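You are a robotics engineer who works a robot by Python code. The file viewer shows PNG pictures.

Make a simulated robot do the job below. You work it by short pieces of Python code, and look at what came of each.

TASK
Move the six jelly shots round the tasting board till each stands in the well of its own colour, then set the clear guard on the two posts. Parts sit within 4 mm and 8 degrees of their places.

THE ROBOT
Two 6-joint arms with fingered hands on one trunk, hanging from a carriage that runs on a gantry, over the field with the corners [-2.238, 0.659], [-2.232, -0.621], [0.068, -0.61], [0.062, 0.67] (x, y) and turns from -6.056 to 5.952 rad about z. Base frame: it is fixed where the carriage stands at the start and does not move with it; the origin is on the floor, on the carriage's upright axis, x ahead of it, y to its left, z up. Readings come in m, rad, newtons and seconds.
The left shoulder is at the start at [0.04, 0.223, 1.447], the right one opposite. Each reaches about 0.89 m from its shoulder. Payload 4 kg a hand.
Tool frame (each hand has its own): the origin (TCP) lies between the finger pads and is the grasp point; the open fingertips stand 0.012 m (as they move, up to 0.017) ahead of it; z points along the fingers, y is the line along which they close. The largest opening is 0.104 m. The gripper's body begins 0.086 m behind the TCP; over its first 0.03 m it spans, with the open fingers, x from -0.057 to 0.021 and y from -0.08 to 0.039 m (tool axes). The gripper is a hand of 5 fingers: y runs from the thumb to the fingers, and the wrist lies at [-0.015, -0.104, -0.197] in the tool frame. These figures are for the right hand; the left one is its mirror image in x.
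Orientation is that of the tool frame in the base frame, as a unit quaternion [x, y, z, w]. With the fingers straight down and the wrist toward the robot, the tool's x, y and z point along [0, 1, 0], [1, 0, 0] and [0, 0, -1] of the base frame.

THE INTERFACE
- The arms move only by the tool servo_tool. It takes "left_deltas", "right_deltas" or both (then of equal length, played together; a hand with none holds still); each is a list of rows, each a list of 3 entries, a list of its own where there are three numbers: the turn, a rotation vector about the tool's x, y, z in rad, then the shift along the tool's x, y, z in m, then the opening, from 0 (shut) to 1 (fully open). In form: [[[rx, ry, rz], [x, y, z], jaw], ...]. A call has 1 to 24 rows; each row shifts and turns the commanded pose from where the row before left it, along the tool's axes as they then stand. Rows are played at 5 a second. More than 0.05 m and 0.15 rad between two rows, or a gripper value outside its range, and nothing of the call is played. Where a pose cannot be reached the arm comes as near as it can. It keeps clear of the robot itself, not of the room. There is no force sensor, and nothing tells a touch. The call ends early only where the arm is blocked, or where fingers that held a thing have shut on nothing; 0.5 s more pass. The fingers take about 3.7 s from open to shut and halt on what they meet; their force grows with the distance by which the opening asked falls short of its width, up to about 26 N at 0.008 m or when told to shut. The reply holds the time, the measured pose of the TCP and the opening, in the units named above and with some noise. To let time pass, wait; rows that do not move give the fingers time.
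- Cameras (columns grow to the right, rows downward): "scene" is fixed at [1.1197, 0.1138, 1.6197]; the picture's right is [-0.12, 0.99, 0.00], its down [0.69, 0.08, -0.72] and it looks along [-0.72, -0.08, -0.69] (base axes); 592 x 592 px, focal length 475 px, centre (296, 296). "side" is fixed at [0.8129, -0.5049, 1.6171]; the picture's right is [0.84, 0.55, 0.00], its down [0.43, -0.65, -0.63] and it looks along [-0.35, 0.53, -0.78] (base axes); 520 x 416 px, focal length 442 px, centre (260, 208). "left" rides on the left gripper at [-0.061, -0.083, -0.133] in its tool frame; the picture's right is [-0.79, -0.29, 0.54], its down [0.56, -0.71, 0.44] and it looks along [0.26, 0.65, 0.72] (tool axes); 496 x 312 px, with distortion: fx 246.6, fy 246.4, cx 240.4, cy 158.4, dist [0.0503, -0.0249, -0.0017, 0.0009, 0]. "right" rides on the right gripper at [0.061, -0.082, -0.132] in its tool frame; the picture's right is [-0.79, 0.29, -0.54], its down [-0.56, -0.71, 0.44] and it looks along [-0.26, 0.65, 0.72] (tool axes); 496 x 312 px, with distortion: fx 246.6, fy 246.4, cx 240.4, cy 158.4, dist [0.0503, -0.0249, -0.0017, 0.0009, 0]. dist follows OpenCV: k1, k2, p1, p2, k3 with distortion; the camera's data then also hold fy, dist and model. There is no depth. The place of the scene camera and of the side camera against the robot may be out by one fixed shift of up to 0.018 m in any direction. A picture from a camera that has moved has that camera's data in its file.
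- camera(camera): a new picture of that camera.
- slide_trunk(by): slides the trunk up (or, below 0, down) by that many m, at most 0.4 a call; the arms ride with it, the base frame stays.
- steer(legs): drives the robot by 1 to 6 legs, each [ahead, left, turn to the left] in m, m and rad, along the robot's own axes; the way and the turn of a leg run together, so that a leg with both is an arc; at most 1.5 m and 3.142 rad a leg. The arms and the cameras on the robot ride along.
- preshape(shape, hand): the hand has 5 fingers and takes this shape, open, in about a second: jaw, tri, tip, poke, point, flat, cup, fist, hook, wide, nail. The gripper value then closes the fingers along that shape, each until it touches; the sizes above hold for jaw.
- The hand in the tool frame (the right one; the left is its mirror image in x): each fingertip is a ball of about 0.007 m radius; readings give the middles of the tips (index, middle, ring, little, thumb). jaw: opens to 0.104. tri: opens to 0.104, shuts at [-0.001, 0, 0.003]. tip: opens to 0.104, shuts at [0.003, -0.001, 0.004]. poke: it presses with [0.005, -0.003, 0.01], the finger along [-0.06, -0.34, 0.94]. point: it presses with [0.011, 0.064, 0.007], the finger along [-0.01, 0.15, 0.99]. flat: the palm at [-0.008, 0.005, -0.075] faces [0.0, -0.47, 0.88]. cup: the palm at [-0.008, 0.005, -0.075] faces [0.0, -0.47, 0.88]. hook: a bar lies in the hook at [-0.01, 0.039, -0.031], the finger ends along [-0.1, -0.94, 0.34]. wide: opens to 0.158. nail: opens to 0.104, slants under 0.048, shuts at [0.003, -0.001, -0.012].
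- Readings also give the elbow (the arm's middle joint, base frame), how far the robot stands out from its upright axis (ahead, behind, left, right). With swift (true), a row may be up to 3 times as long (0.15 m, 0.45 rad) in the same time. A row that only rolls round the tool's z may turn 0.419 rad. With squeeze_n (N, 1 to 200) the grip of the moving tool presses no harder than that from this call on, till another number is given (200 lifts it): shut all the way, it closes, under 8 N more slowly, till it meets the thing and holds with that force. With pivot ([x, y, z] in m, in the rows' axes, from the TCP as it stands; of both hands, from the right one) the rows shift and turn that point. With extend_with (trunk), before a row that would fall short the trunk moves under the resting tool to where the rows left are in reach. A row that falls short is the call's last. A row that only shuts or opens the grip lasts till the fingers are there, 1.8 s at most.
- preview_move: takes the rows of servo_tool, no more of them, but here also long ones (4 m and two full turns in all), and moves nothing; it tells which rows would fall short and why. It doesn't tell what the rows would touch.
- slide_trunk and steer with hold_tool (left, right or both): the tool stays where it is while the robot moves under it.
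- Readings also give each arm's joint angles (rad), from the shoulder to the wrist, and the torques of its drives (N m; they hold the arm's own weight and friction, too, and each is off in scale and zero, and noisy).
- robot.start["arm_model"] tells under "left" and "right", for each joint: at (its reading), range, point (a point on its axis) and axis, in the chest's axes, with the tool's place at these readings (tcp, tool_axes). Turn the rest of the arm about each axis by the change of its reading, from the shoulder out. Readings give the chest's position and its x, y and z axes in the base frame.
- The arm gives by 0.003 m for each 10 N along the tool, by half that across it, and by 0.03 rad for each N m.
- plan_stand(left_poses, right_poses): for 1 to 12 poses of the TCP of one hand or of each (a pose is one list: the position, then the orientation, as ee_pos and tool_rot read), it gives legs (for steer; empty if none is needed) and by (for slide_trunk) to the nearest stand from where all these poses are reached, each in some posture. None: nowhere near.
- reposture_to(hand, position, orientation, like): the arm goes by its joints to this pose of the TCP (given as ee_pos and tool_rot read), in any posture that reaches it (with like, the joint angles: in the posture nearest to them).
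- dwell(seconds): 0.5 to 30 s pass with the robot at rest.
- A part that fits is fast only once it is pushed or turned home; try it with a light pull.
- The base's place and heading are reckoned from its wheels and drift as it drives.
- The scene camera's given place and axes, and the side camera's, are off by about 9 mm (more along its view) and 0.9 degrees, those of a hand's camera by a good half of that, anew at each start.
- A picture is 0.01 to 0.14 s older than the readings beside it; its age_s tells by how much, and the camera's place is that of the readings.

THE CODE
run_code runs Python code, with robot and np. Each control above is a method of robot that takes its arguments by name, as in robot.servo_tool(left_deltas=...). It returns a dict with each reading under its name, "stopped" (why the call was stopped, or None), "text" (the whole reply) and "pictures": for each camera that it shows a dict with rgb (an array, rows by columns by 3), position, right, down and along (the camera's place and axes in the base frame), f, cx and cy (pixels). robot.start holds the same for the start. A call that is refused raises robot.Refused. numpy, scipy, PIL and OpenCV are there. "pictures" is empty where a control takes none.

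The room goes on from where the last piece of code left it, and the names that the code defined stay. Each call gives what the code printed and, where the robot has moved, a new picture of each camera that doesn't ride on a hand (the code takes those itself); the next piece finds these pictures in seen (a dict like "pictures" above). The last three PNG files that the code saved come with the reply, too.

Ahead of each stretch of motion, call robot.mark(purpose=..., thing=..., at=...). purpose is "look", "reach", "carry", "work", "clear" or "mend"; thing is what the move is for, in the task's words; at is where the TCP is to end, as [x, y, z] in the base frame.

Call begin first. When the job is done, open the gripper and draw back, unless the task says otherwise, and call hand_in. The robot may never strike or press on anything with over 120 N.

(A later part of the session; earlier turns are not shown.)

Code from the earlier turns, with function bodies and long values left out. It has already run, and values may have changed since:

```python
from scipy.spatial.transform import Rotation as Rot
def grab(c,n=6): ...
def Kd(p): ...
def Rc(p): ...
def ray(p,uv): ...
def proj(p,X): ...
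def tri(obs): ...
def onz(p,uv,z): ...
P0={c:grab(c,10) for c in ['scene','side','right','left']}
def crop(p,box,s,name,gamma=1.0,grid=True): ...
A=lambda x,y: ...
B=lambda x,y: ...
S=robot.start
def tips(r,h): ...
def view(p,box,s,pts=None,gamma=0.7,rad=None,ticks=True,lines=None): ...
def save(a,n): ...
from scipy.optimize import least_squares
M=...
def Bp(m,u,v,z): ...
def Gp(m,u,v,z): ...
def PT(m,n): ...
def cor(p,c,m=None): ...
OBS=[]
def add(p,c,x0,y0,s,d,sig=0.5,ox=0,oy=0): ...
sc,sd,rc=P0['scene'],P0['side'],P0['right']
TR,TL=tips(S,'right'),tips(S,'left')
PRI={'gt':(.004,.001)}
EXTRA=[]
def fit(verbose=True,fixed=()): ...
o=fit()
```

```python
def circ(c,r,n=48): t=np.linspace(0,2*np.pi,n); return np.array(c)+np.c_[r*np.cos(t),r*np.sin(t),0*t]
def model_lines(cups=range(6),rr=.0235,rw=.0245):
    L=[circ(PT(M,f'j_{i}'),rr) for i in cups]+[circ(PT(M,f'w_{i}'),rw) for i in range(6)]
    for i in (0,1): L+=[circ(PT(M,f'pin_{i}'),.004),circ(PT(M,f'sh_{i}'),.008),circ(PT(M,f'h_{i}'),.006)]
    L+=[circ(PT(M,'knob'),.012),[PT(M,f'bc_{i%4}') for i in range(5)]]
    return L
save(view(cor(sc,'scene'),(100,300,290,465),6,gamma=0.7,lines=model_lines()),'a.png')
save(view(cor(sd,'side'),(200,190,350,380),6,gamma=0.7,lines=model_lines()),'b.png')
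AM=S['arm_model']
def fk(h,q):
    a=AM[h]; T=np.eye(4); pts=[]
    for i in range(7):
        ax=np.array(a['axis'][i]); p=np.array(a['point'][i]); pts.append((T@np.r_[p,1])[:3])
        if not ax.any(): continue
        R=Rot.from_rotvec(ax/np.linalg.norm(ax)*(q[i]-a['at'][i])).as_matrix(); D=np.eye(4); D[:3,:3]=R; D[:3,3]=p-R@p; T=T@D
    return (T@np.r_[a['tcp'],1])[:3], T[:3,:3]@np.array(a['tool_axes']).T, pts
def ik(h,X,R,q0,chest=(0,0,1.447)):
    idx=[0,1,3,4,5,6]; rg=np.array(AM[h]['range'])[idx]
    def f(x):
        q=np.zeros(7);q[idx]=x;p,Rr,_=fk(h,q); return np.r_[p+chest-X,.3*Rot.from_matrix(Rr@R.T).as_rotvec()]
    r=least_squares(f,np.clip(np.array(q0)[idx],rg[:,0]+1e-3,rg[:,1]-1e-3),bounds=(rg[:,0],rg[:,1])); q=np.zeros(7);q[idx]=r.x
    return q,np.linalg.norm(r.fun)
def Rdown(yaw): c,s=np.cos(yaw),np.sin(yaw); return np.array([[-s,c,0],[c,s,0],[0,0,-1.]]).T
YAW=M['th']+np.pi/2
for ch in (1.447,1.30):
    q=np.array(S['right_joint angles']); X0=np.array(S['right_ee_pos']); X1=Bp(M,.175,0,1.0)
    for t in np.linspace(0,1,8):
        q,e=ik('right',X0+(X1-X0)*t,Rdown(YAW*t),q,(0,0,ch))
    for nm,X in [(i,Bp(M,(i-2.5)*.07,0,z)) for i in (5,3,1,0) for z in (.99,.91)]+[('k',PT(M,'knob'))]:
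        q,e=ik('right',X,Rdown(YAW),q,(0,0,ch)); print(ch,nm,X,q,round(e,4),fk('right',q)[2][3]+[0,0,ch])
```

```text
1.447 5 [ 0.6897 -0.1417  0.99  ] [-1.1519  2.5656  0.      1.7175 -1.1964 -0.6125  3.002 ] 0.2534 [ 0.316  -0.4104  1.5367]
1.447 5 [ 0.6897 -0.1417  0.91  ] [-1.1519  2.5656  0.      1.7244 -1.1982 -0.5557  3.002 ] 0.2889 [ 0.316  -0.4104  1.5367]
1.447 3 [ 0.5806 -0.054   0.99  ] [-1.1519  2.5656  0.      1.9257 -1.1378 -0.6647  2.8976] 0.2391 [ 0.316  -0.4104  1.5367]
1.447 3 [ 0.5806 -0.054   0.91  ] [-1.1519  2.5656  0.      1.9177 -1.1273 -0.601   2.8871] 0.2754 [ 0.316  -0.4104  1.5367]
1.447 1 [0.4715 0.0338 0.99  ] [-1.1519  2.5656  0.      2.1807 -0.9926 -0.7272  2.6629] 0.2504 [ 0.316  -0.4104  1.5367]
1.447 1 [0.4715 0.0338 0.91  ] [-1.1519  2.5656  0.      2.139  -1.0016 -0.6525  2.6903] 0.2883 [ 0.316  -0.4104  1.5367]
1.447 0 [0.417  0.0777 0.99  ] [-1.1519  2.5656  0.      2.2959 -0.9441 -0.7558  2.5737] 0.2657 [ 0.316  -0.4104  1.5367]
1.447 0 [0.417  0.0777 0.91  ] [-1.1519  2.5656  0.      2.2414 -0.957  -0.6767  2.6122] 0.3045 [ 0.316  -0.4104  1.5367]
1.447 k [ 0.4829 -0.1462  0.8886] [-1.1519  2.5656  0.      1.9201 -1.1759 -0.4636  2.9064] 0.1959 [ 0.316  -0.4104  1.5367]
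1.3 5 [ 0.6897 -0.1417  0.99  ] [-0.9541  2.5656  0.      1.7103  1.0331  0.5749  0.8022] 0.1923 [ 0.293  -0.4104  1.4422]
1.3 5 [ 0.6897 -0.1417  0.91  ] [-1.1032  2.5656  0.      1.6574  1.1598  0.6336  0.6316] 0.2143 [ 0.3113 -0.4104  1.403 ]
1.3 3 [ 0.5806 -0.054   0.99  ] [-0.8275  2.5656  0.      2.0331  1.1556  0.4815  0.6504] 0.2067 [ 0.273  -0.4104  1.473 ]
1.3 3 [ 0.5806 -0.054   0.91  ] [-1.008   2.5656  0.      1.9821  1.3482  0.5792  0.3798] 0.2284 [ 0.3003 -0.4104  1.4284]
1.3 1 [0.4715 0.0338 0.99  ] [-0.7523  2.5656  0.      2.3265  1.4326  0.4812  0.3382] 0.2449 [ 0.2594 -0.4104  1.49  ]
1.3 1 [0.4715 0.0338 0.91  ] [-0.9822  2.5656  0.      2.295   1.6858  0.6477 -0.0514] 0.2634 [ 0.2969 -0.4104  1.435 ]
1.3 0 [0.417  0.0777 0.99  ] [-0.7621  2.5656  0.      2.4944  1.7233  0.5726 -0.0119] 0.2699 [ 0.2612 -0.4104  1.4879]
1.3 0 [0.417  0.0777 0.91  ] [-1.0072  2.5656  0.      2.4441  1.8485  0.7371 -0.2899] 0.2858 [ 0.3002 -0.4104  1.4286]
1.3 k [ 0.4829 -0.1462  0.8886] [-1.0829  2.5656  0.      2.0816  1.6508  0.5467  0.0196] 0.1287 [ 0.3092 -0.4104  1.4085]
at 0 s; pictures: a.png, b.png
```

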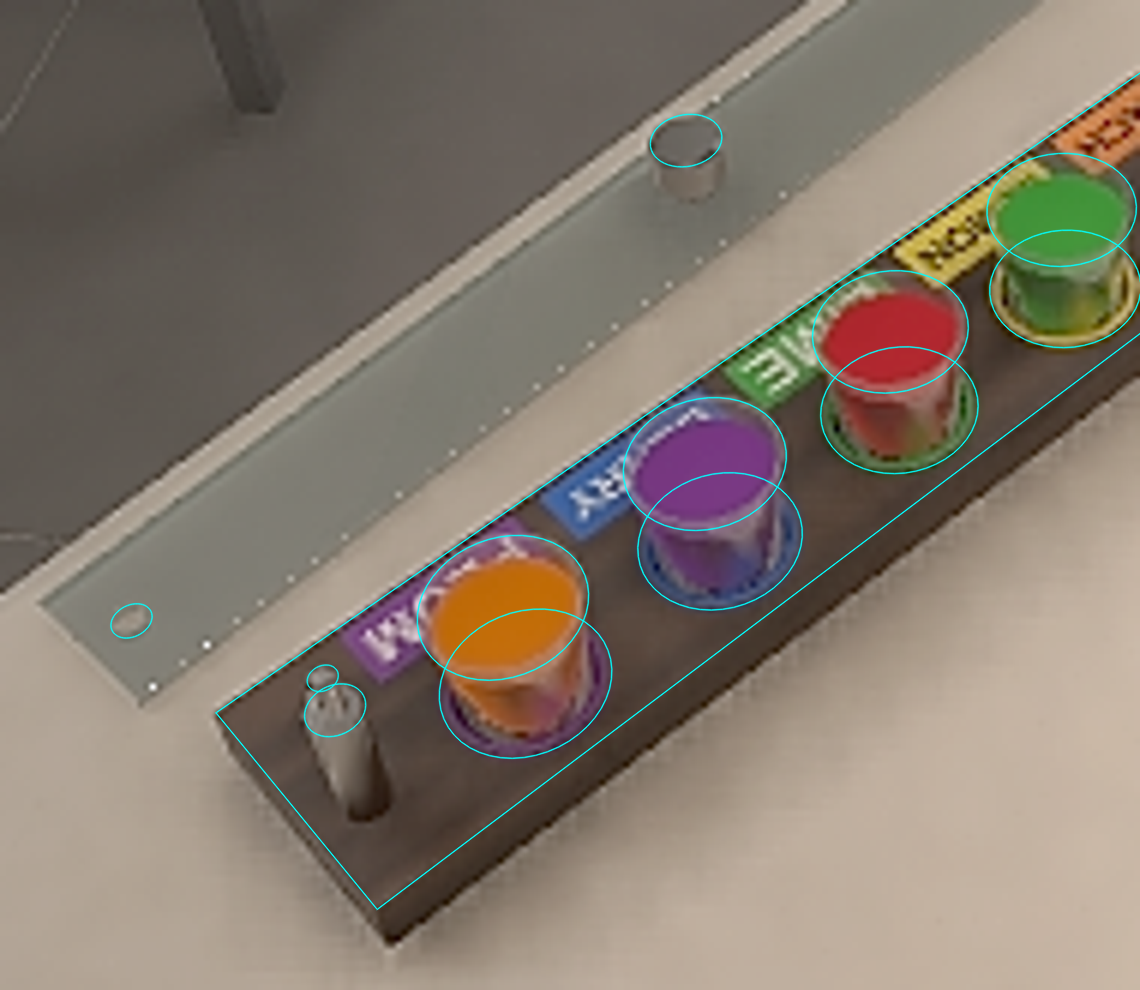

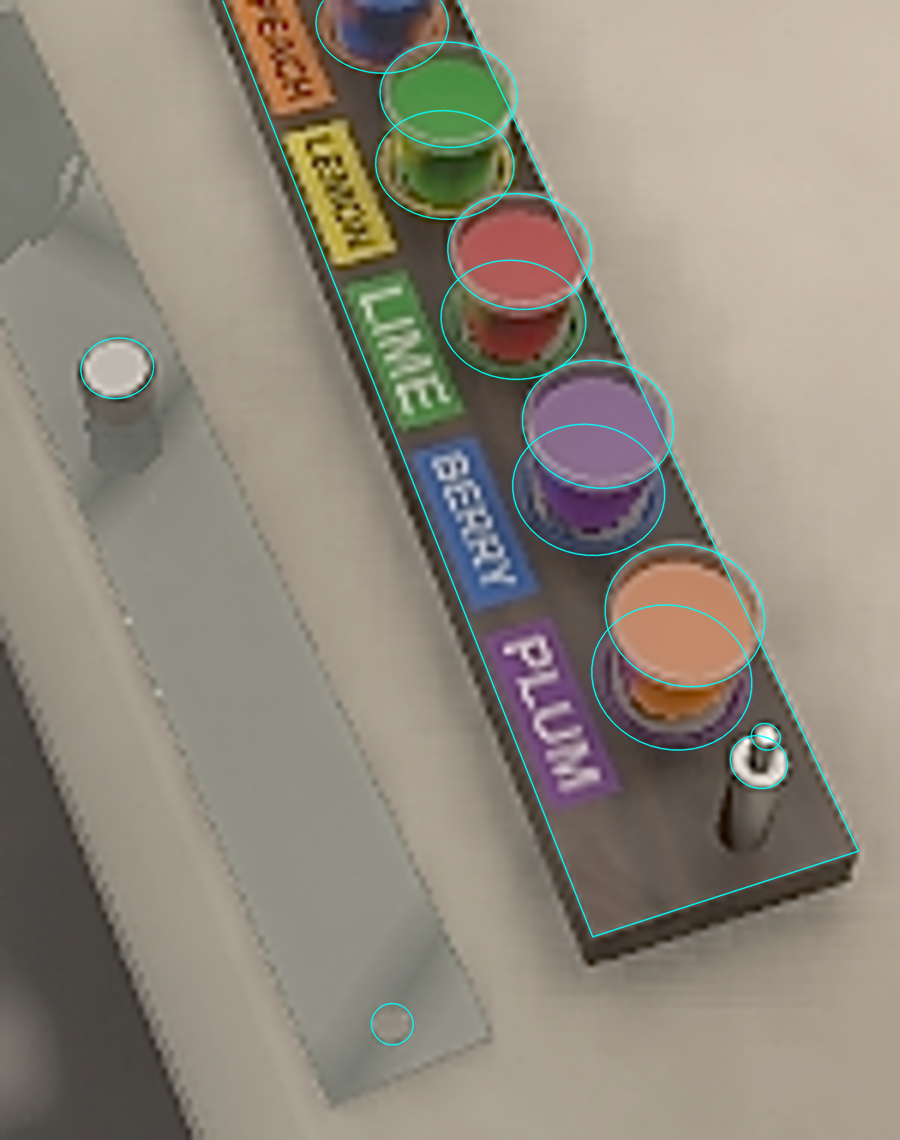

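```python
rng=np.random.default_rng(0)
def allik(h,X,R,chest=(0,0,1.447),n=25):
    rg=np.array(AM[h]['range']); sols=[]
    for i in range(n):
        q,e=ik(h,X,R,rng.uniform(rg[:,0],rg[:,1]),chest)
        if e<1e-4 and not any(np.abs(q-s).max()<.02 for s in sols): sols.append(q)
    return sols
def pose(X,R): return [*map(float,X),*map(float,Rot.from_matrix(R).as_quat())]
for h in ['right','left']:
  for nm,X in [(i,Bp(M,(i-2.5)*.07,0,.91)) for i in (5,3,0)]+[('k',PT(M,'knob'))]:
    for q in allik(h,X,Rdown(YAW)): print(h,nm,q,fk(h,q)[2][3]+[0,0,1.447])
print(allik('right',np.array(S['right_ee_pos']),Rdown(0)))
poses=[pose(Bp(M,(i-2.5)*.07,0,z),Rdown(YAW)) for i in (5,3,0) for z in (.99,.905)]+[pose(PT(M,'knob')-[0,0,.01],Rdown(YAW+.09))]
print(robot.plan_stand(right_poses=poses)['text'])
print(robot.plan_stand(left_poses=poses)['text'])
```

```text
right 3 [ 0.4718 -0.0459  0.      0.9345 -2.6191  1.0294  2.073 ] [ 0.2232 -0.2072  1.1546]
right 3 [ 0.4575 -0.2654  0.      1.1101  0.2458 -1.1366 -0.8825] [ 0.2139 -0.1328  1.1625]
right k [ 0.1476  0.1478  0.      1.3149 -2.4267  1.1133  2.0465] [ 0.12   -0.2737  1.1148]
right k [ 0.1329 -0.107   0.      1.5491  0.4036 -1.2795 -0.9388] [ 0.1154 -0.1863  1.1119]
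[array([ 0.366 ,  0.4192,  0.    ,  2.1334,  0.4141, -1.8079,  0.2252]), array([-0.6689,  2.2297,  0.    ,  2.1438,  0.4702, -0.4581,  1.818 ]), array([ 0.3788,  0.8412,  0.    ,  1.8919, -2.3382,  1.5234, -2.9038])]
legs: [[0.0, 0.0, 0.524]]
by: -0.1
legs: [[0.0664, -0.2303, 0.0], [0.0, 0.0, -0.524]]
by: 0.0
at 0 s; pictures: scene, side
```

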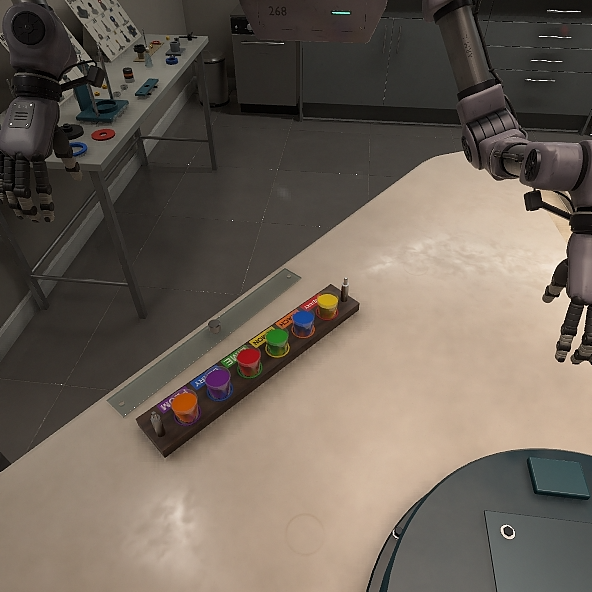

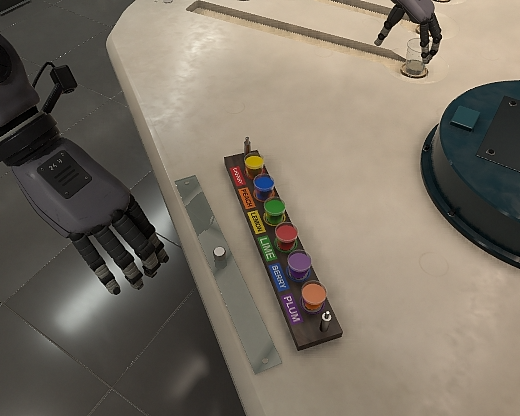

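```python
def Rz(a): return Rot.from_rotvec([0,0,a]).as_matrix()
def jac(h,q):
    p0,R0,_=fk(h,q);J=[]
    for i in [0,1,3,4,5,6]:
        qq=np.array(q,float);qq[i]+=1e-5;p,R,_=fk(h,qq);J.append(np.r_[p-p0,.3*Rot.from_matrix(R@R0.T).as_rotvec()]/1e-5)
    return np.array(J).T
def iks(h,X,R,q,st):
    Rb=Rz(st[2]); return ik(h,Rb.T@(X-np.array([st[0],st[1],0])),Rb.T@R,q,(0,0,st[3]))
def marg(q): rg=np.array(AM['right']['range'])[[0,1,3,4,5,6]];x=q[[0,1,3,4,5,6]];return min((x-rg[:,0]).min(),(rg[:,1]-x).min())
def evalst(st,q0,verb=False):
    X0=Rz(st[2])@np.array([.51,-.3525,0])+[st[0],st[1],st[3]-.254]; q=np.array(q0); X1=Bp(M,.175,0,.98); E=[]
    W=[(X0+(X1-X0)*t,st[2]+(YAW-st[2])*t) for t in (.33,.66,1)]+[(X,YAW) for X in [Bp(M,.175,0,.905),Bp(M,.035,0,.905),Bp(M,-.105,0,.905),Bp(M,-.175,0,.905),Bp(M,-.175,0,.98),Bp(M,-.03,0.0,.98),Bp(M,0,0.09,.89),Bp(M,0,0,.98)]]+[(PT(M,'knob')-[0,0,.01],YAW+.09)]
    for X,y in W:
        q,e=iks('right',X,Rdown(y),q,st); E.append((e,marg(q),np.linalg.svd(jac('right',q))[1][-1]))
        if verb: print(X,q,np.array(E[-1]))
        if e>1e-3 and not verb: break
    E=np.array(E); return np.array([E[:,0].max(),E[:,1].min(),E[:,2].min()])
import time;t0=time.time()
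QN=[0.366,0.4192,0.,2.1334,0.4141,-1.8079,0.2252]
for y,hd in [(-.1,.6),(-.15,.9),(-.3,.7),(-.3,.9),(-.3,1.1),(-.42,.9),(-.15,1.2)]:
    for z in (1.447,1.33,1.2):
        st=(.05,y,hd,z); print(st,evalst(st,S['right_joint angles']),evalst(st,QN))
print(time.time()-t0)
q=cor(sc,'scene')
print('leg',onz(q,(142,317),0),onz(q,(214,169),0),[onz(q,(103,165),z) for z in (.7,.8,.9)])
print('table edge',[onz(q,uv,.861) for uv in [(0,472),(200,325),(430,160),(460,152)]])
q=cor(sd,'side');print([onz(q,uv,.861) for uv in [(108,45),(135,0),(414,70),(421,160),(470,235),(435,270)]])
```

```text
(0.05, -0.1, 0.6, 1.447) [0.0113 0.     0.0198] [0.0474 0.     0.0864]
(0.05, -0.1, 0.6, 1.33) [0.0174 0.2426 0.    ] [0.023 0.    0.077]
(0.05, -0.1, 0.6, 1.2) [0.0602 0.     0.0297] [0.0407 0.     0.0602]
(0.05, -0.15, 0.9, 1.447) [0.0136 0.     0.018 ] [0.007  0.     0.0605]
(0.05, -0.15, 0.9, 1.33) [0.0071 0.3383 0.    ] [0.0071 0.3206 0.    ]
(0.05, -0.15, 0.9, 1.2) [0.0263 0.2733 0.    ] [0.0263 0.2785 0.    ]
(0.05, -0.3, 0.7, 1.447) [0.025  0.     0.0368] [0.0424 0.     0.1034]
(0.05, -0.3, 0.7, 1.33) [0.0025 0.     0.0108] [0.0749 0.     0.0946]
(0.05, -0.3, 0.7, 1.2) [0.0124 0.     0.0028] [0.0949 0.     0.0865]
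(0.05, -0.3, 0.9, 1.447) [0.0628 0.     0.0227] [0.0367 0.     0.0902]
(0.05, -0.3, 0.9, 1.33) [0.0235 0.     0.0233] [0.0196 0.     0.0807]
(0.05, -0.3, 0.9, 1.2) [0.0125 0.     0.0514] [0.0383 0.     0.0698]
(0.05, -0.3, 1.1, 1.447) [0.0258 0.     0.0274] [0.0057 0.     0.0716]
(0.05, -0.3, 1.1, 1.33) [0.0099 0.3627 0.    ] [0.0099 0.3502 0.    ]
(0.05, -0.3, 1.1, 1.2) [0.0082 0.2863 0.    ] [0.0082 0.2863 0.    ]
(0.05, -0.42, 0.9, 1.447) [0.021  0.     0.0319] [0.03   0.     0.0018]
(0.05, -0.42, 0.9, 1.33) [0.0348 0.     0.0218] [0.0336 0.     0.0985]
(0.05, -0.42, 0.9, 1.2) [0.0132 0.     0.0328] [0.0541 0.     0.0905]
(0.05, -0.15, 1.2, 1.447) [0.0087 0.2648 0.    ] [0.0087 0.2648 0.    ]
(0.05, -0.15, 1.2, 1.33) [0.0206 0.2212 0.    ] [0.0206 0.2212 0.    ]
(0.05, -0.15, 1.2, 1.2) [0.0292 0.1876 0.    ] [0.0292 0.1876 0.    ]
2.4080417156219482
leg [-0.2903 -0.7929  0.    ] [-1.6423 -0.7954  0.    ] [array([-0.4179, -0.8271,  0.7   ]), array([-0.2486, -0.7241,  0.8   ]), array([-0.0794, -0.6211,  0.9   ])]
table edge [array([ 0.8198, -0.4183,  0.861 ]), array([ 0.4682, -0.1832,  0.861 ]), array([-0.3016,  0.3473,  0.861 ]), array([-0.3664,  0.4471,  0.861 ])]
[array([-0.2884,  0.3063,  0.861 ]), array([-0.4263,  0.5767,  0.861 ]), array([0.5736, 0.7151, 0.861 ]), array([0.7259, 0.3548, 0.861 ]), array([0.8927, 0.1932, 0.861 ]), array([0.8589, 0.0677, 0.861 ])]
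at 0 s; pictures: none, as the robot has not moved
```

```python
def evalst2(st,q0,verb=False):
    q=np.array(q0);E=[]
    W=[(X,YAW) for X in [Bp(M,.175,0,.98),Bp(M,.175,0,.905),Bp(M,.035,0,.905),Bp(M,-.175,0,.905),Bp(M,-.175,0,.98),Bp(M,0,0.08,.885),Bp(M,0,0,.98)]]+[(PT(M,'knob')-[0,0,.01],YAW+.09)]
    for X,y in W:
        q,e=iks('right',X,Rdown(y),q,st); E.append((e,marg(q),np.linalg.svd(jac('right',q))[1][-1]))
        if verb: print(X,q,np.array(E[-1]))
        if e>1e-3 and not verb: break
    E=np.array(E); return np.array([E[:,0].max(),E[:,1].min(),E[:,2].min()])
t0=time.time();good=[]
for x in (0.055,):
 for y in (-.3,-.2,-.1,0,.1,.2):
  for hd in (.2,.35,.5,.65,.8,.95,1.1):
    for z in (1.447,1.36,1.28,1.15):
        st=(x,y,hd,z)
        for nm,q0 in (('cur',S['right_joint angles']),('nat',QN)):
            e=evalst2(st,q0)
            if e[0]<1e-3: good.append((st,nm,e)); print(st,nm,e)
print(time.time()-t0)
```

```text
(0.055, 0.1, 0.35, 1.447) nat [0.001  0.     0.0899]
(0.055, 0.1, 0.5, 1.447) nat [0.     0.1629 0.0629]
(0.055, 0.1, 0.65, 1.447) cur [0.     0.1057 0.0021]
(0.055, 0.1, 0.65, 1.447) nat [0.     0.1057 0.0021]
(0.055, 0.2, 0.2, 1.447) nat [0.     0.2199 0.0555]
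(0.055, 0.2, 0.2, 1.36) nat [0.     0.0067 0.0544]
(0.055, 0.2, 0.35, 1.447) nat [0.     0.1439 0.0557]
(0.055, 0.2, 0.5, 1.447) cur [0.     0.1028 0.0055]
(0.055, 0.2, 0.5, 1.447) nat [0.     0.1028 0.0055]
16.265236616134644
at 0 s; pictures: none, as the robot has not moved
```

```python
t0=time.time();good=[]
QN2=[0.5,0.3,0.,1.2,0.0,-1.1,-.4]
for x in (0.055,-.02,-.1,-.18):
 for y in (-.3,-.2,-.1,0,.1,.17):
  for hd in (.3,.45,.6,.75,.9,1.05):
    for z in (1.52,1.447,1.36):
        st=(x,y,hd,z)
        e=evalst2(st,QN2)
        if e[0]<1e-3 and e[1]>.08 and e[2]>.03: good.append((st,e)); print(st,e)
print(time.time()-t0)
```

```text
(0.055, 0, 0.75, 1.52) [0.     0.1054 0.0631]
(0.055, 0.1, 0.45, 1.52) [0.     0.1852 0.0665]
(0.055, 0.1, 0.45, 1.447) [0.     0.1049 0.0732]
(0.055, 0.1, 0.6, 1.52) [0.     0.3179 0.0472]
(0.055, 0.1, 0.6, 1.447) [0.     0.1229 0.0421]
(0.055, 0.17, 0.3, 1.447) [0.     0.188  0.0755]
(0.055, 0.17, 0.45, 1.52) [0.     0.3469 0.046 ]
(0.055, 0.17, 0.45, 1.447) [0.     0.1199 0.0378]
(-0.02, -0.3, 1.05, 1.52) [0.     0.1762 0.052 ]
(-0.02, -0.3, 1.05, 1.447) [0.     0.1336 0.0946]
(-0.02, -0.3, 1.05, 1.36) [0.     0.0839 0.0765]
(-0.02, -0.2, 0.9, 1.52) [0.     0.117  0.0685]
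(-0.02, -0.2, 1.05, 1.52) [0.     0.2606 0.0607]
(-0.02, -0.2, 1.05, 1.447) [0.     0.2259 0.0564]
(-0.02, -0.1, 0.75, 1.52) [0.     0.1155 0.0634]
(-0.02, -0.1, 0.9, 1.52) [0.     0.2604 0.0586]
(-0.02, -0.1, 0.9, 1.447) [0.     0.2205 0.0578]
(-0.02, -0.1, 1.05, 1.52) [0.     0.4136 0.037 ]
(-0.02, 0, 0.6, 1.52) [0.     0.1916 0.0433]
(-0.02, 0, 0.6, 1.447) [0.     0.1321 0.0811]
(-0.02, 0, 0.75, 1.52) [0.     0.3429 0.0523]
(-0.02, 0, 0.75, 1.447) [0.     0.3104 0.0638]
(-0.02, 0, 0.9, 1.52) [0.     0.405  0.0384]
(-0.02, 0.1, 0.45, 1.447) [0.     0.3247 0.0553]
(-0.02, 0.1, 0.45, 1.36) [0.     0.1338 0.0499]
(-0.02, 0.1, 0.6, 1.447) [0.     0.2478 0.0455]
(-0.02, 0.17, 0.3, 1.36) [0.     0.1538 0.0567]
(-0.1, -0.3, 0.9, 1.36) [0.     0.1401 0.072 ]
(-0.1, -0.3, 1.05, 1.447) [0.     0.3354 0.0447]
(-0.1, -0.3, 1.05, 1.36) [0.     0.324  0.0838]
(-0.1, -0.2, 0.9, 1.447) [0.     0.2859 0.0561]
(-0.1, -0.2, 0.9, 1.36) [0.     0.2632 0.0845]
(-0.1, -0.2, 1.05, 1.447) [0.    0.466 0.059]
(-0.1, -0.2, 1.05, 1.36) [0.     0.4063 0.0343]
(-0.1, -0.1, 0.75, 1.447) [0.     0.2877 0.0426]
(-0.1, -0.1, 0.75, 1.36) [0.     0.2617 0.079 ]
(-0.1, -0.1, 0.9, 1.447) [0.     0.4734 0.0546]
(-0.1, -0.1, 1.05, 1.447) [0.     0.3338 0.0352]
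(-0.1, 0, 0.45, 1.36) [0.     0.1161 0.0327]
(-0.1, 0, 0.6, 1.36) [0.     0.342  0.0616]
(-0.18, -0.2, 1.05, 1.36) [0.     0.5792 0.0324]
22.001593351364136
at 0 s; pictures: none, as the robot has not moved
```

```python
for st in [(0,0,.75,1.447),(-.02,-.02,.77,1.447),(-.03,-.03,.8,1.447)]:
    print(st,evalst2(st,QN2,True))
    for X in [Bp(M,-.07,.105,.90),Bp(M,-.07,.105,.99),Bp(M,0,.105,.90),Bp(M,.035,0,1.03)]:
        q,e=iks('right',X,Rdown(YAW),QN2,st); print('  ',q,round(e,4),round(marg(q),3),np.linalg.svd(jac('right',q))[1][-1])
```

```text
[ 0.6897 -0.1417  0.98  ] [-0.3567  1.1162  0.      1.6361  1.1817 -0.601  -0.1363] [0.     0.7952 0.0589]
[ 0.6897 -0.1417  0.905 ] [-0.1674  0.8568  0.      1.4052  1.1443 -0.6856 -0.4223] [0.     0.9846 0.0699]
[ 0.5806 -0.054   0.905 ] [-0.3334  0.6294  0.      1.793   0.6075 -0.7737 -0.0164] [0.     0.7203 0.1042]
[0.417  0.0777 0.905 ] [-0.3561 -0.1163  0.      2.0094  0.0264 -1.0181 -0.2262] [0.     0.2851 0.123 ]
[0.417  0.0777 0.98  ] [-0.3282 -0.1567  0.      2.2334 -0.0034 -1.2699 -0.2427] [0.     0.2448 0.0971]
[0.6035 0.0303 0.885 ] [-0.0553  0.3743  0.      1.5997  0.4752 -0.9035 -0.1691] [0.     0.7757 0.1184]
[ 0.5533 -0.032   0.98  ] [-0.4176  0.7345  0.      2.0732  0.5184 -0.9095  0.2358] [0.     0.4401 0.0811]
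[ 0.4829 -0.1462  0.8786] [-0.7815  0.7743  0.      1.8954  0.5687 -0.3955  0.0634] [0.     0.3704 0.0656]
(0, 0, 0.75, 1.447) [0.     0.2448 0.0589]
   [-0.0186  0.1777  0.      1.6711  0.2672 -1.0108 -0.1478] 0.0 0.579 0.13186681203012368
   [-0.0017  0.2321  0.      1.9292  0.2831 -1.2728 -0.0564] 0.0 0.584 0.11824183699729413
   [ 0.0181  0.3563  0.      1.5758  0.4604 -0.9553 -0.1735] 0.0 0.758 0.12256628826600079
   [-0.6014  1.1838  0.      2.1117  0.5644 -0.6653  0.6137] 0.0 0.402 0.024049618845233385
[ 0.6897 -0.1417  0.98  ] [-0.2411  1.0469  0.      1.5717  1.1621 -0.6913 -0.1871] [0.     0.9108 0.0673]
[ 0.6897 -0.1417  0.905 ] [-0.0812  0.8241  0.      1.3331  1.126  -0.7254 -0.4506] [0.     1.0707 0.0715]
[ 0.5806 -0.054   0.905 ] [-0.2615  0.61    0.      1.7377  0.6142 -0.8018 -0.0375] [0.     0.7756 0.1053]
[0.417  0.0777 0.905 ] [-0.2893 -0.0918  0.      1.9565  0.0222 -1.0287 -0.1837] [0.     0.3096 0.1257]
[0.417  0.0777 0.98  ] [-0.2598 -0.1216  0.      2.1774 -0.0018 -1.2791 -0.1934] [0.     0.2798 0.1023]
[0.6035 0.0303 0.885 ] [ 0.0132  0.3694  0.      1.5242  0.4767 -0.9024 -0.1787] [0.     0.7708 0.1171]
[ 0.5533 -0.032   0.98  ] [-0.3343  0.6991  0.      2.0199  0.5355 -0.953   0.1967] [0.     0.4933 0.0892]
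[ 0.4829 -0.1462  0.8786] [-0.7146  0.7608  0.      1.8732  0.5989 -0.4445  0.0425] [0.     0.4373 0.0708]
(-0.02, -0.02, 0.77, 1.447) [0.     0.2798 0.0673]
   [ 0.0473  0.1853  0.      1.594   0.2704 -1.0004 -0.1411] 0.0 0.587 0.13220026851148695
   [ 0.0622  0.2379  0.      1.8529  0.2856 -1.2621 -0.0532] 0.0 0.639 0.12463409538248399
   [ 0.0874  0.3522  0.      1.4939  0.4615 -0.9487 -0.1846] 0.0 0.754 0.12071547644939605
   [-0.4427  1.0501  0.      2.0698  0.659  -0.8038  0.4329] 0.0 0.443 0.045594320879170674
[ 0.6897 -0.1417  0.98  ] [-0.2516  1.0651  0.      1.5484  1.1803 -0.6688 -0.1772] [0.     0.9003 0.0647]
[ 0.6897 -0.1417  0.905 ] [-0.0809  0.8383  0.      1.3067  1.144  -0.7099 -0.4465] [0.    1.071 0.069]
[ 0.5806 -0.054   0.905 ] [-0.2606  0.6306  0.      1.7173  0.6183 -0.7837 -0.0086] [0.    0.796 0.103]
[0.417  0.0777 0.905 ] [-0.2725 -0.0581  0.      1.9392  0.024  -1.025  -0.1332] [0.     0.3433 0.1266]
[0.417  0.0777 0.98  ] [-0.2443 -0.0768  0.      2.1604  0.0078 -1.2745 -0.1364] [0.     0.3246 0.1037]
[0.6035 0.0303 0.885 ] [ 0.0218  0.3927  0.      1.4989  0.4866 -0.8862 -0.1559] [0.     0.7941 0.1146]
[ 0.5533 -0.032   0.98  ] [-0.3383  0.729   0.      1.9999  0.5388 -0.9294  0.235 ] [0.     0.5133 0.0884]
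[ 0.4829 -0.1462  0.8786] [-0.7163  0.7713  0.      1.8577  0.5786 -0.4294  0.0912] [0.     0.4357 0.0685]
(-0.03, -0.03, 0.8, 1.447) [0.     0.3246 0.0647]
   [ 0.0594  0.2138  0.      1.5693  0.2812 -0.9863 -0.112 ] 0.0 0.615 0.13118617478739855
   [ 0.0703  0.2739  0.      1.8298  0.3009 -1.2445 -0.0203] 0.0 0.675 0.1255890184120664
   [ 0.097   0.3767  0.      1.4669  0.4731 -0.932  -0.1639] 0.0 0.778 0.11804546848659363
   [-0.4654  1.0919  0.      2.0478  0.6542 -0.7631  0.4864] 0.0 0.465 0.04123080727118305
at 0 s; pictures: none, as the robot has not moved
```

```python
robot.mark(purpose='reach',thing='red jelly shot',at=Bp(M,.035,0,.911).tolist())
r=robot.steer(legs=[[-0.03,-0.008,0.76]]); print(r['text'])
r=robot.preshape(shape='tri',hand='right'); print(r['text'])
R1=r; LAST=r
P1={c:grab(c,6) for c in ['scene','side','right']}
save(view(cor(P1['right'],'right'),(0,0,496,312),2,tips(r,'right'),0.7,0.007,lines=model_lines()),'c.png')
```

```text
time: 2.5
left_ee_pos: [0.1212, 0.6957, 1.0811]
left_tool_rot: [0.399, 0.917, 0.001, 0.0]
left_finger_gap: 0.1038
left_shape: jaw
left_fingertips: [[-0.0102, 0.0575, 0.003], [0.0104, 0.0592, 0.0042], [0.0315, 0.0591, 0.0004], [0.0558, 0.0548, -0.0175], [-0.0003, -0.0592, 0.0019]]
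left_joint angles: [0.419, 0.429, 0.0, 1.585, 0.426, -1.354, 0.009]
left_joint torques: [14.69, 7.66, 0.27, 7.41, -0.84, 0.64, 0.02]
left_elbow: [-0.1287, 0.3798, 1.1731]
right_ee_pos: [0.589, 0.0709, 1.1935]
right_tool_rot: [0.399, 0.917, 0.0, 0.0]
right_finger_gap: 0.1038
right_shape: jaw
right_fingertips: [[0.0104, 0.0579, 0.0035], [-0.0101, 0.0593, 0.0043], [-0.0308, 0.0596, 0.0005], [-0.0554, 0.0549, -0.0177], [-0.0001, -0.0593, 0.0011]]
right_joint angles: [-0.668, 2.231, 0.0, 2.143, 0.473, -0.457, 1.815]
right_joint torques: [16.09, 7.61, 0.82, -1.79, -0.38, -0.13, 0.05]
right_elbow: [0.4548, -0.2486, 1.5922]
trunk travel left (down, up): [-0.62, 0.18]
robot x, y, heading: [-0.0232, -0.0162, 0.745]
stands out: [0.668, 0.094, 0.487, 0.576]
chest position: [-0.0249, -0.0176, 1.4467]
chest axes: [[0.7327, 0.6806, 0.0001], [-0.6806, 0.7327, 0.0], [-0.0001, 0.0, 1.0]]
time: 3.4
left_ee_pos: [0.1208, 0.6957, 1.081]
left_tool_rot: [0.399, 0.917, 0.001, 0.0]
left_finger_gap: 0.1038
left_shape: jaw
left_fingertips: [[-0.0102, 0.0575, 0.003], [0.0104, 0.0592, 0.0042], [0.0315, 0.0591, 0.0004], [0.0558, 0.0548, -0.0175], [-0.0003, -0.0592, 0.0019]]
left_joint angles: [0.419, 0.429, 0.0, 1.585, 0.426, -1.356, 0.009]
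left_joint torques: [14.4, 8.22, 0.02, 8.32, -0.73, 0.82, 0.14]
left_elbow: [-0.1287, 0.3798, 1.1731]
right_ee_pos: [0.5888, 0.0711, 1.1935]
right_tool_rot: [0.399, 0.917, 0.0, 0.0]
right_finger_gap: 0.1039
right_shape: tri
right_fingertips: [[0.0104, 0.0579, 0.0035], [-0.0101, 0.0593, 0.0043], [-0.0263, -0.0073, -0.0513], [-0.0416, -0.0101, -0.0571], [-0.0001, -0.0593, 0.0011]]
right_joint angles: [-0.668, 2.229, 0.0, 2.143, 0.471, -0.457, 1.817]
right_joint torques: [15.54, 8.26, 0.49, -1.79, -0.34, -0.18, 0.07]
right_elbow: [0.4548, -0.2486, 1.5922]
trunk travel left (down, up): [-0.62, 0.18]
robot x, y, heading: [-0.0232, -0.0162, 0.745]
stands out: [0.668, 0.094, 0.487, 0.576]
chest position: [-0.025, -0.0177, 1.4467]
chest axes: [[0.7324, 0.6809, 0.0], [-0.6809, 0.7324, 0.0], [0.0, 0.0, 1.0]]
at 3 s; pictures: scene, side, c.png
```

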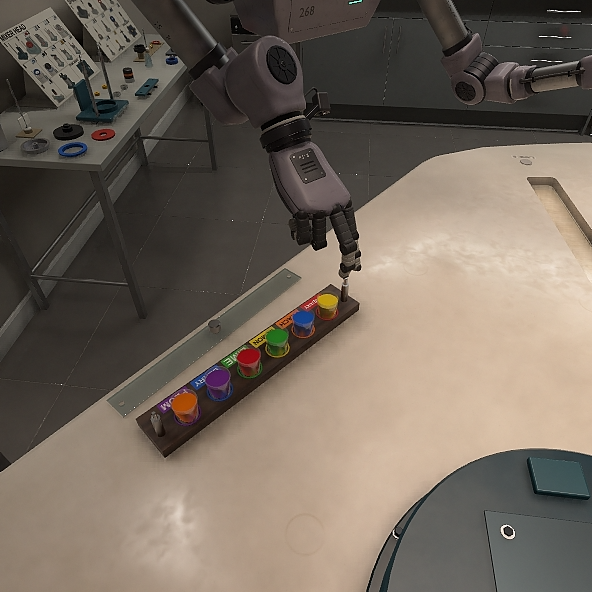

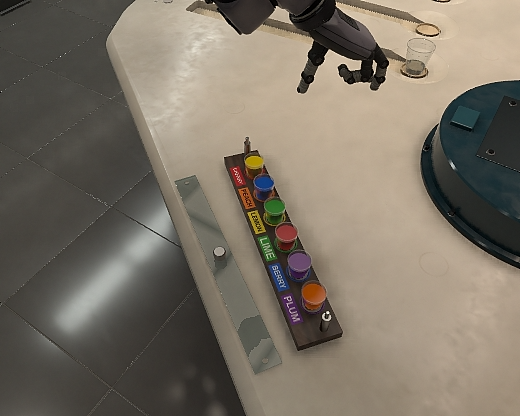

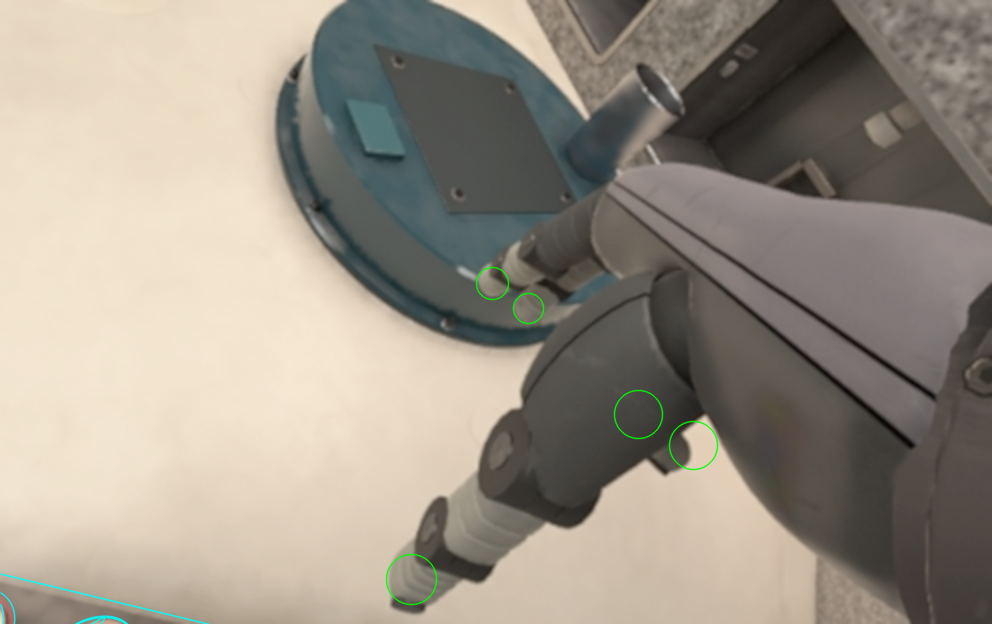

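```python
ST=(-.025,-.0177,.749,1.4467)
def cur(r=None):
    r=r or LAST; return np.array(r['right_ee_pos']),Rot.from_quat(r['right_tool_rot']).as_matrix()
def mkrows(X0,R0,W):
    rows=[]
    for X,R,j in W:
        rows.append([Rot.from_matrix(R0.T@R).as_rotvec().tolist(),(R0.T@(np.array(X)-X0)).tolist(),float(j)]); X0,R0=np.array(X),R
    return rows
X1=Bp(M,.035,0,1.02)
print(robot.preview_move(right_deltas=mkrows(*cur(),[(X1,Rdown(YAW),.7),(Bp(M,.035,0,.91),Rdown(YAW),.7)]))['text'])
for q0 in (QN2,LAST['right_joint angles']):
    q,e=iks('right',X1,Rdown(YAW),q0,ST); print(q,e,np.linalg.svd(jac('right',q))[1][-1])
X0,_=cur()
for Xe in [X1,Bp(M,.035,0,.97),Bp(M,.175,0,1.0),Bp(M,.105,0,1.0)]:
  q=np.array(LAST['right_joint angles']);print()
  for t in np.linspace(0,1,11):
    q,e=iks('right',X0+(Xe-X0)*t,Rdown(.749+(YAW-.749)*t),q,ST); print(round(t,1),q,round(e,4),round(np.linalg.svd(jac('right',q))[1][-1],4))
```

```text
right hand would fall short: row 2 (row 2: joint 1, 6 at its end (1 is at the shoulder); short by 0.096 m and 0.0 rad; another posture of the arm reaches the last pose; with extend_with the robot looks for a place from which the rows are in reach)
right fingertips at the last pose, as now bent (base frame): [[0.609, -0.002, 0.907], [0.626, -0.015, 0.906], [0.597, -0.076, 0.962], [0.607, -0.088, 0.967], [0.544, -0.1, 0.908]]
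[-0.3405  0.9284  0.      2.0277  0.6892 -0.8929  0.2801] 9.072754798688597e-10 0.06440308174209539
[-1.0812  1.956   0.      1.7114 -0.9818 -0.2078  2.8036] 1.6916101784538903e-08 0.013305968540838651

0.0 [-0.6676  2.229   0.      2.1434  0.4736 -0.4576  1.8142] 0.0 0.0656
0.1 [-0.6967  2.1613  0.      2.1388  0.4187 -0.4676  1.7851] 0.0 0.0616
0.2 [-0.7276  2.0975  0.      2.1293  0.3637 -0.4699  1.7583] 0.0 0.0568
0.3 [-0.7604  2.0388  0.      2.1143  0.3063 -0.464   1.7374] 0.0 0.0516
0.4 [-0.7957  1.9864  0.      2.0931  0.2434 -0.4494  1.7269] 0.0 0.0461
0.5 [-0.8341  1.9418  0.      2.0649  0.1704 -0.4257  1.7333] 0.0 0.0406
0.6 [-0.8765  1.9068  0.      2.0278  0.0793 -0.3926  1.7666] 0.0 0.0349
0.7 [-0.9236  1.8837  0.      1.979  -0.0438 -0.3498  1.8437] 0.0 0.0288
0.8 [-0.9755  1.8764  0.      1.9127 -0.2264 -0.2973  1.9975] 0.0 0.0222
0.9 [-1.0294  1.8951  0.      1.8192 -0.5313 -0.2381  2.3036] 0.0 0.0149
1.0 [-1.0812  1.956   0.      1.7114 -0.9818 -0.2078  2.8036] 0.0 0.0133

0.0 [-0.6676  2.229   0.      2.1434  0.4736 -0.4576  1.8142] 0.0 0.0656
0.1 [-0.7144  2.1648  0.      2.1293  0.3874 -0.4623  1.8147] 0.0 0.0612
0.2 [-0.7652  2.1093  0.      2.1067  0.295  -0.4557  1.8274] 0.0 0.056
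0.3 [-0.8203  2.0644  0.      2.0742  0.1904 -0.4375  1.8613] 0.0 0.0503
0.4 [-0.8801  2.0324  0.      2.0298  0.0643 -0.4085  1.9287] 0.0 0.0442
0.5 [-0.9447  2.0157  0.      1.9707 -0.0974 -0.3704  2.0479] 0.0 0.0374
0.6 [-1.0131  2.0185  0.      1.8933 -0.3157 -0.3281  2.2465] 0.0 0.0301
0.7 [-1.0834  2.0465  0.      1.7994 -0.6035 -0.2961  2.5454] 0.0 0.0241
0.8 [-1.1519  2.0886  0.      1.7124 -0.8837 -0.2972  2.8557] 0.001 0.0243
0.9 [-1.1519  2.0544  0.      1.6758 -1.0632 -0.2642  2.9919] 0.0172 0.0213
1.0 [-1.1519  2.0038  0.      1.6678 -1.1365 -0.252   3.002 ] 0.0335 0.0207

0.0 [-0.6676  2.229   0.      2.1434  0.4736 -0.4576  1.8142] 0.0 0.0656
0.1 [-0.6913  2.1254  0.      2.1156  0.4546 -0.4535  1.7137] 0.0 0.059
0.2 [-0.7147  2.0323  0.      2.0792  0.44   -0.4349  1.6176] 0.0 0.0516
0.3 [-0.7396  1.9524  0.      2.0338  0.4268 -0.4016  1.5314] 0.0 0.0437
0.4 [-0.7696  1.8884  0.      1.9784  0.4082 -0.3522  1.4651] 0.0 0.0356
0.5 [-0.81    1.8438  0.      1.9094  0.3659 -0.2832  1.4398] 0.0 0.027
0.6 [-0.8695  1.8225  0.      1.8131  0.2365 -0.1827  1.5235] 0.0 0.0158
0.7 [-0.9222  1.8051  0.      1.6818 -0.0728 -0.0532  1.7968] 0.0048 0.0
0.8 [-0.9235  1.7501  0.      1.6719  0.1584 -0.0337  1.4992] 0.015 0.0
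0.9 [-0.9339  1.7245  0.      1.659   0.4937 -0.0024  1.126 ] 0.0246 0.0
1.0 [-1.1519  2.0331  0.      1.6214  1.8707  0.2471  0.0308] 0.0057 0.0287

0.0 [-0.6676  2.229   0.      2.1434  0.4736 -0.4576  1.8142] 0.0 0.0656
0.1 [-0.6976  2.1436  0.      2.1255  0.4301 -0.4595  1.7552] 0.0 0.0602
0.2 [-0.7286  2.0653  0.      2.1004  0.3866 -0.4493  1.7015] 0.0 0.0539
0.3 [-0.7616  1.9961  0.      2.0675  0.3396 -0.4266  1.6588] 0.0 0.047
0.4 [-0.7984  1.938   0.      2.0255  0.2826 -0.3904  1.6359] 0.0 0.0397
0.5 [-0.8412  1.8935  0.      1.9716  0.2021 -0.3391  1.6491] 0.0 0.0319
0.6 [-0.8934  1.8662  0.      1.8982  0.0636 -0.2686  1.7369] 0.0 0.0227
0.7 [-0.9576  1.8708  0.      1.7678 -0.3066 -0.1551  2.091 ] 0.0 0.0078
0.8 [-0.9755  1.8527  0.      1.6887 -0.6084 -0.096   2.3634] 0.0095 0.0
0.9 [-0.9707  1.7692  0.      1.6973 -0.4401 -0.0877  2.1004] 0.0212 0.0
1.0 [-0.9511  1.6686  0.      1.7174 -0.1335 -0.0753  1.6837] 0.0321 0.0
at 3 s; pictures: scene, side
```

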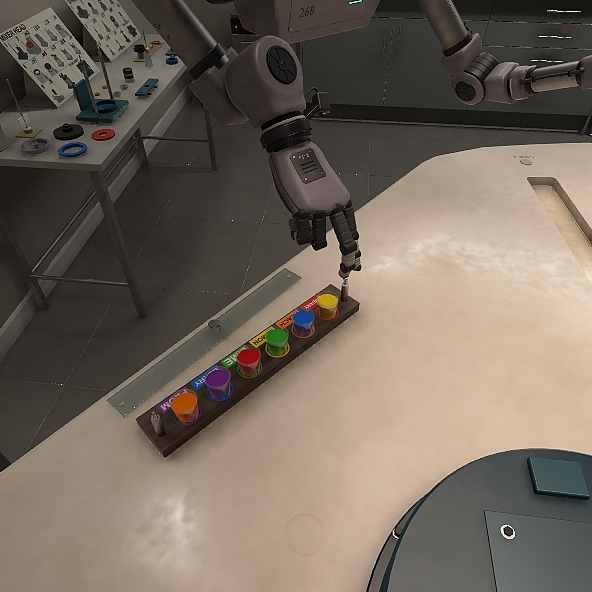

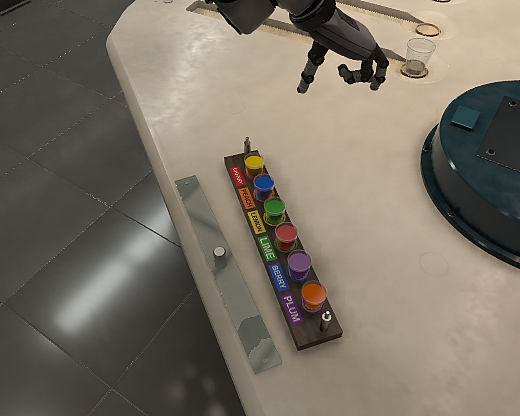

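```python
qg,_=iks('right',X1,Rdown(YAW),QN2,ST); q0=np.array(LAST['right_joint angles'])
zs=[fk('right',q0+(qg-q0)*t)[0][2]+1.4467 for t in np.linspace(0,1,11)]; print(np.array(zs))
assert min(zs)>1.0
r=robot.reposture_to(hand='right',position=X1.tolist(),orientation=Rot.from_matrix(Rdown(YAW)).as_quat().tolist(),like=qg.tolist()); print(r['text'])
R2=r; LAST=r
P2={c:grab(c,8) for c in ['scene','side','right']}
save(view(cor(P2['right'],'right'),(0,0,496,312),2,tips(r,'right'),0.7,0.007,lines=model_lines()),'b.png')
save(view(P2['right'],(0,100,330,312),4,gamma=0.7),'c.png')
```

```text
[1.1935 1.1929 1.1876 1.1775 1.163  1.1444 1.1224 1.0978 1.0718 1.0454 1.02  ]
time: 6.4
left_ee_pos: [0.1208, 0.6957, 1.081]
left_tool_rot: [0.399, 0.917, 0.001, 0.0]
left_finger_gap: 0.1038
left_shape: jaw
left_fingertips: [[-0.0102, 0.0575, 0.003], [0.0104, 0.0592, 0.0042], [0.0315, 0.0591, 0.0004], [0.0558, 0.0548, -0.0175], [-0.0003, -0.0592, 0.0019]]
left_joint angles: [0.419, 0.429, 0.0, 1.585, 0.426, -1.356, 0.009]
left_joint torques: [14.39, 8.03, 0.11, 8.01, -0.79, 0.74, 0.11]
left_elbow: [-0.1287, 0.3798, 1.1731]
right_ee_pos: [0.5802, -0.0528, 1.0192]
right_tool_rot: [0.333, 0.943, -0.001, 0.0]
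right_finger_gap: 0.1039
right_shape: tri
right_fingertips: [[0.0104, 0.0579, 0.0035], [-0.0101, 0.0593, 0.0043], [-0.0265, -0.0068, -0.0545], [-0.0418, -0.0097, -0.061], [0.0008, -0.0602, 0.0018]]
right_joint angles: [-0.339, 0.925, 0.0, 2.028, 0.686, -0.895, 0.279]
right_joint torques: [5.2, 10.55, 0.75, 3.54, -0.73, 0.7, 0.11]
right_elbow: [0.3155, -0.3832, 1.2405]
trunk travel left (down, up): [-0.62, 0.18]
robot x, y, heading: [-0.0232, -0.0162, 0.745]
stands out: [0.668, 0.094, 0.487, 0.577]
chest position: [-0.025, -0.0177, 1.4464]
chest axes: [[0.7324, 0.6809, 0.0], [-0.6809, 0.7324, 0.0], [0.0, 0.0, 1.0]]
at 6 s; pictures: scene, side, b.png, c.png
```

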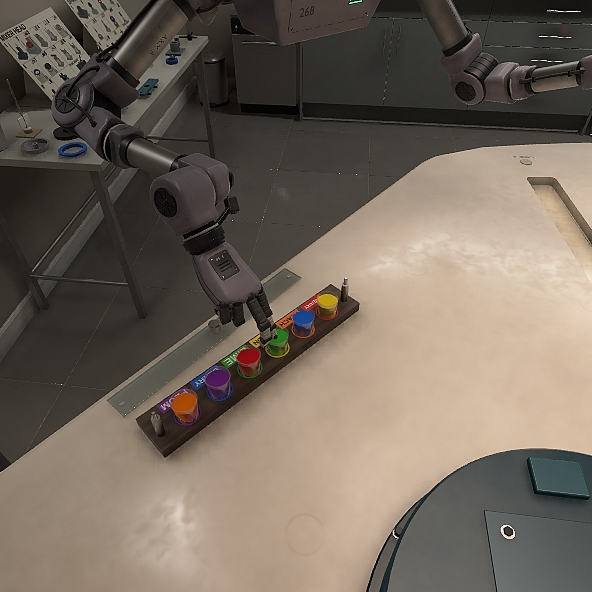

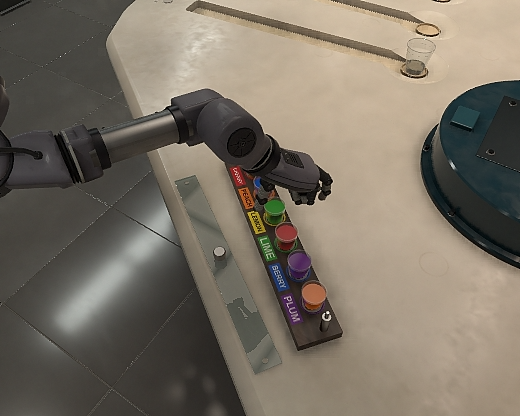

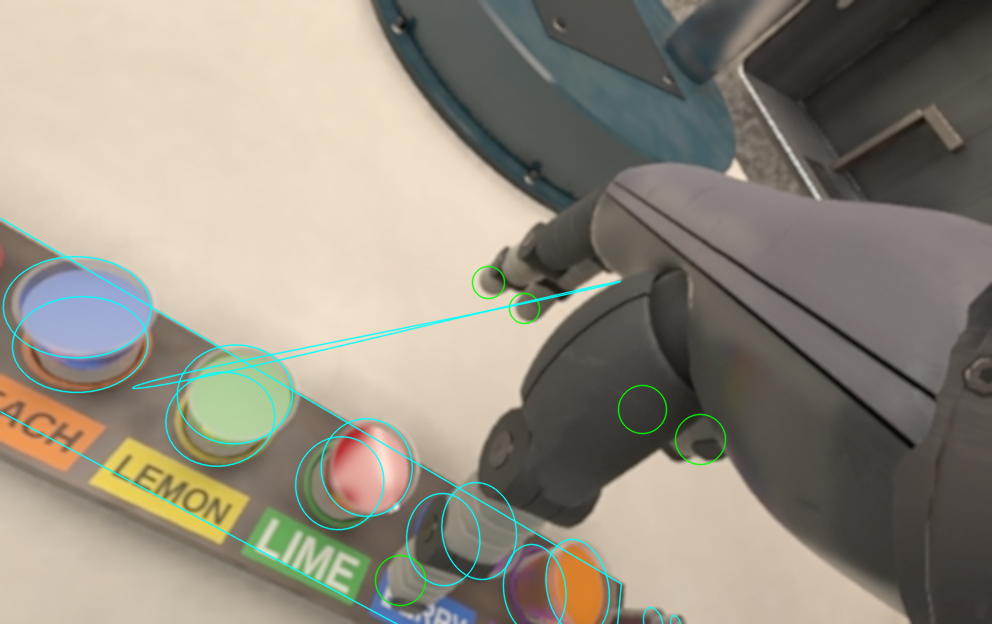

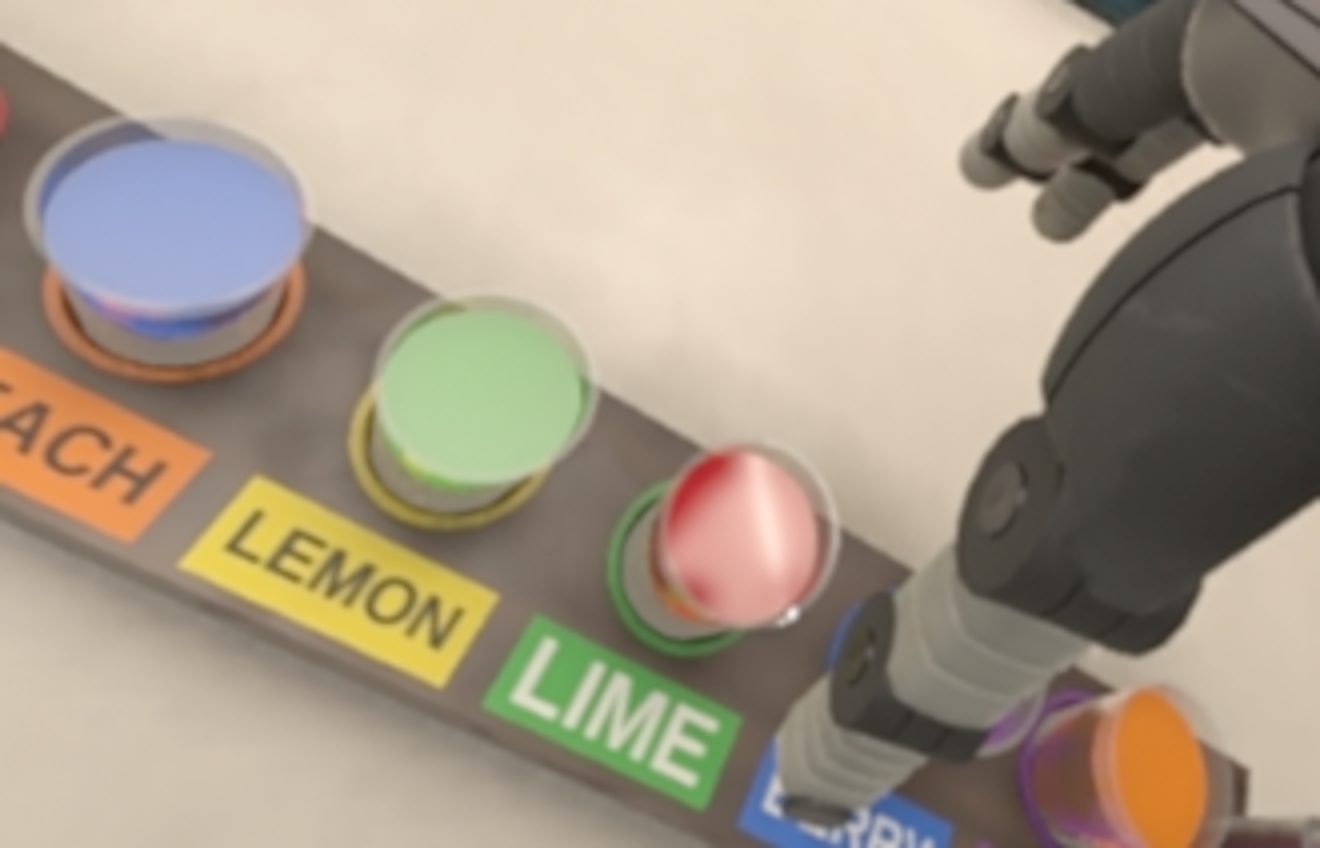

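```python
for r,p in [(S,P0['right']),(R1,P1['right']),(R2,P2['right'])]:
    X,R=cur(r); print(R.T@(p['position']-X),(R.T@Rc(p)).T.ravel())
save(np.hstack([view(cor(P1['scene'],'scene'),(310,220,380,290),8,tips(R1,'right'),0.6,0.007),view(cor(P2['scene'],'scene'),(225,285,295,355),8,tips(R2,'right'),0.6,0.007)]),'a.png')
save(np.vstack([view(cor(P1['side'],'side'),(285,50,405,105),9,tips(R1,'right'),0.6,0.007),view(cor(P2['side'],'side'),(235,165,355,220),9,tips(R2,'right'),0.6,0.007)]),'b.png')
save(view(P1['right'],(130,0,350,190),5,gamma=0.7),'c.png')
```

```text
[ 0.0618 -0.0815 -0.1301] [-0.7885  0.2889 -0.5428 -0.5583 -0.7066  0.4349 -0.258   0.646   0.7185]
[ 0.0608 -0.0815 -0.1309] [-0.7883  0.2877 -0.5437 -0.5582 -0.7062  0.4356 -0.2587  0.647   0.7173]
[ 0.0596 -0.0819 -0.1316] [-0.7877  0.2868 -0.5452 -0.5592 -0.7042  0.4373 -0.2585  0.6494  0.7152]
at 6 s; pictures: a.png, b.png, c.png
```

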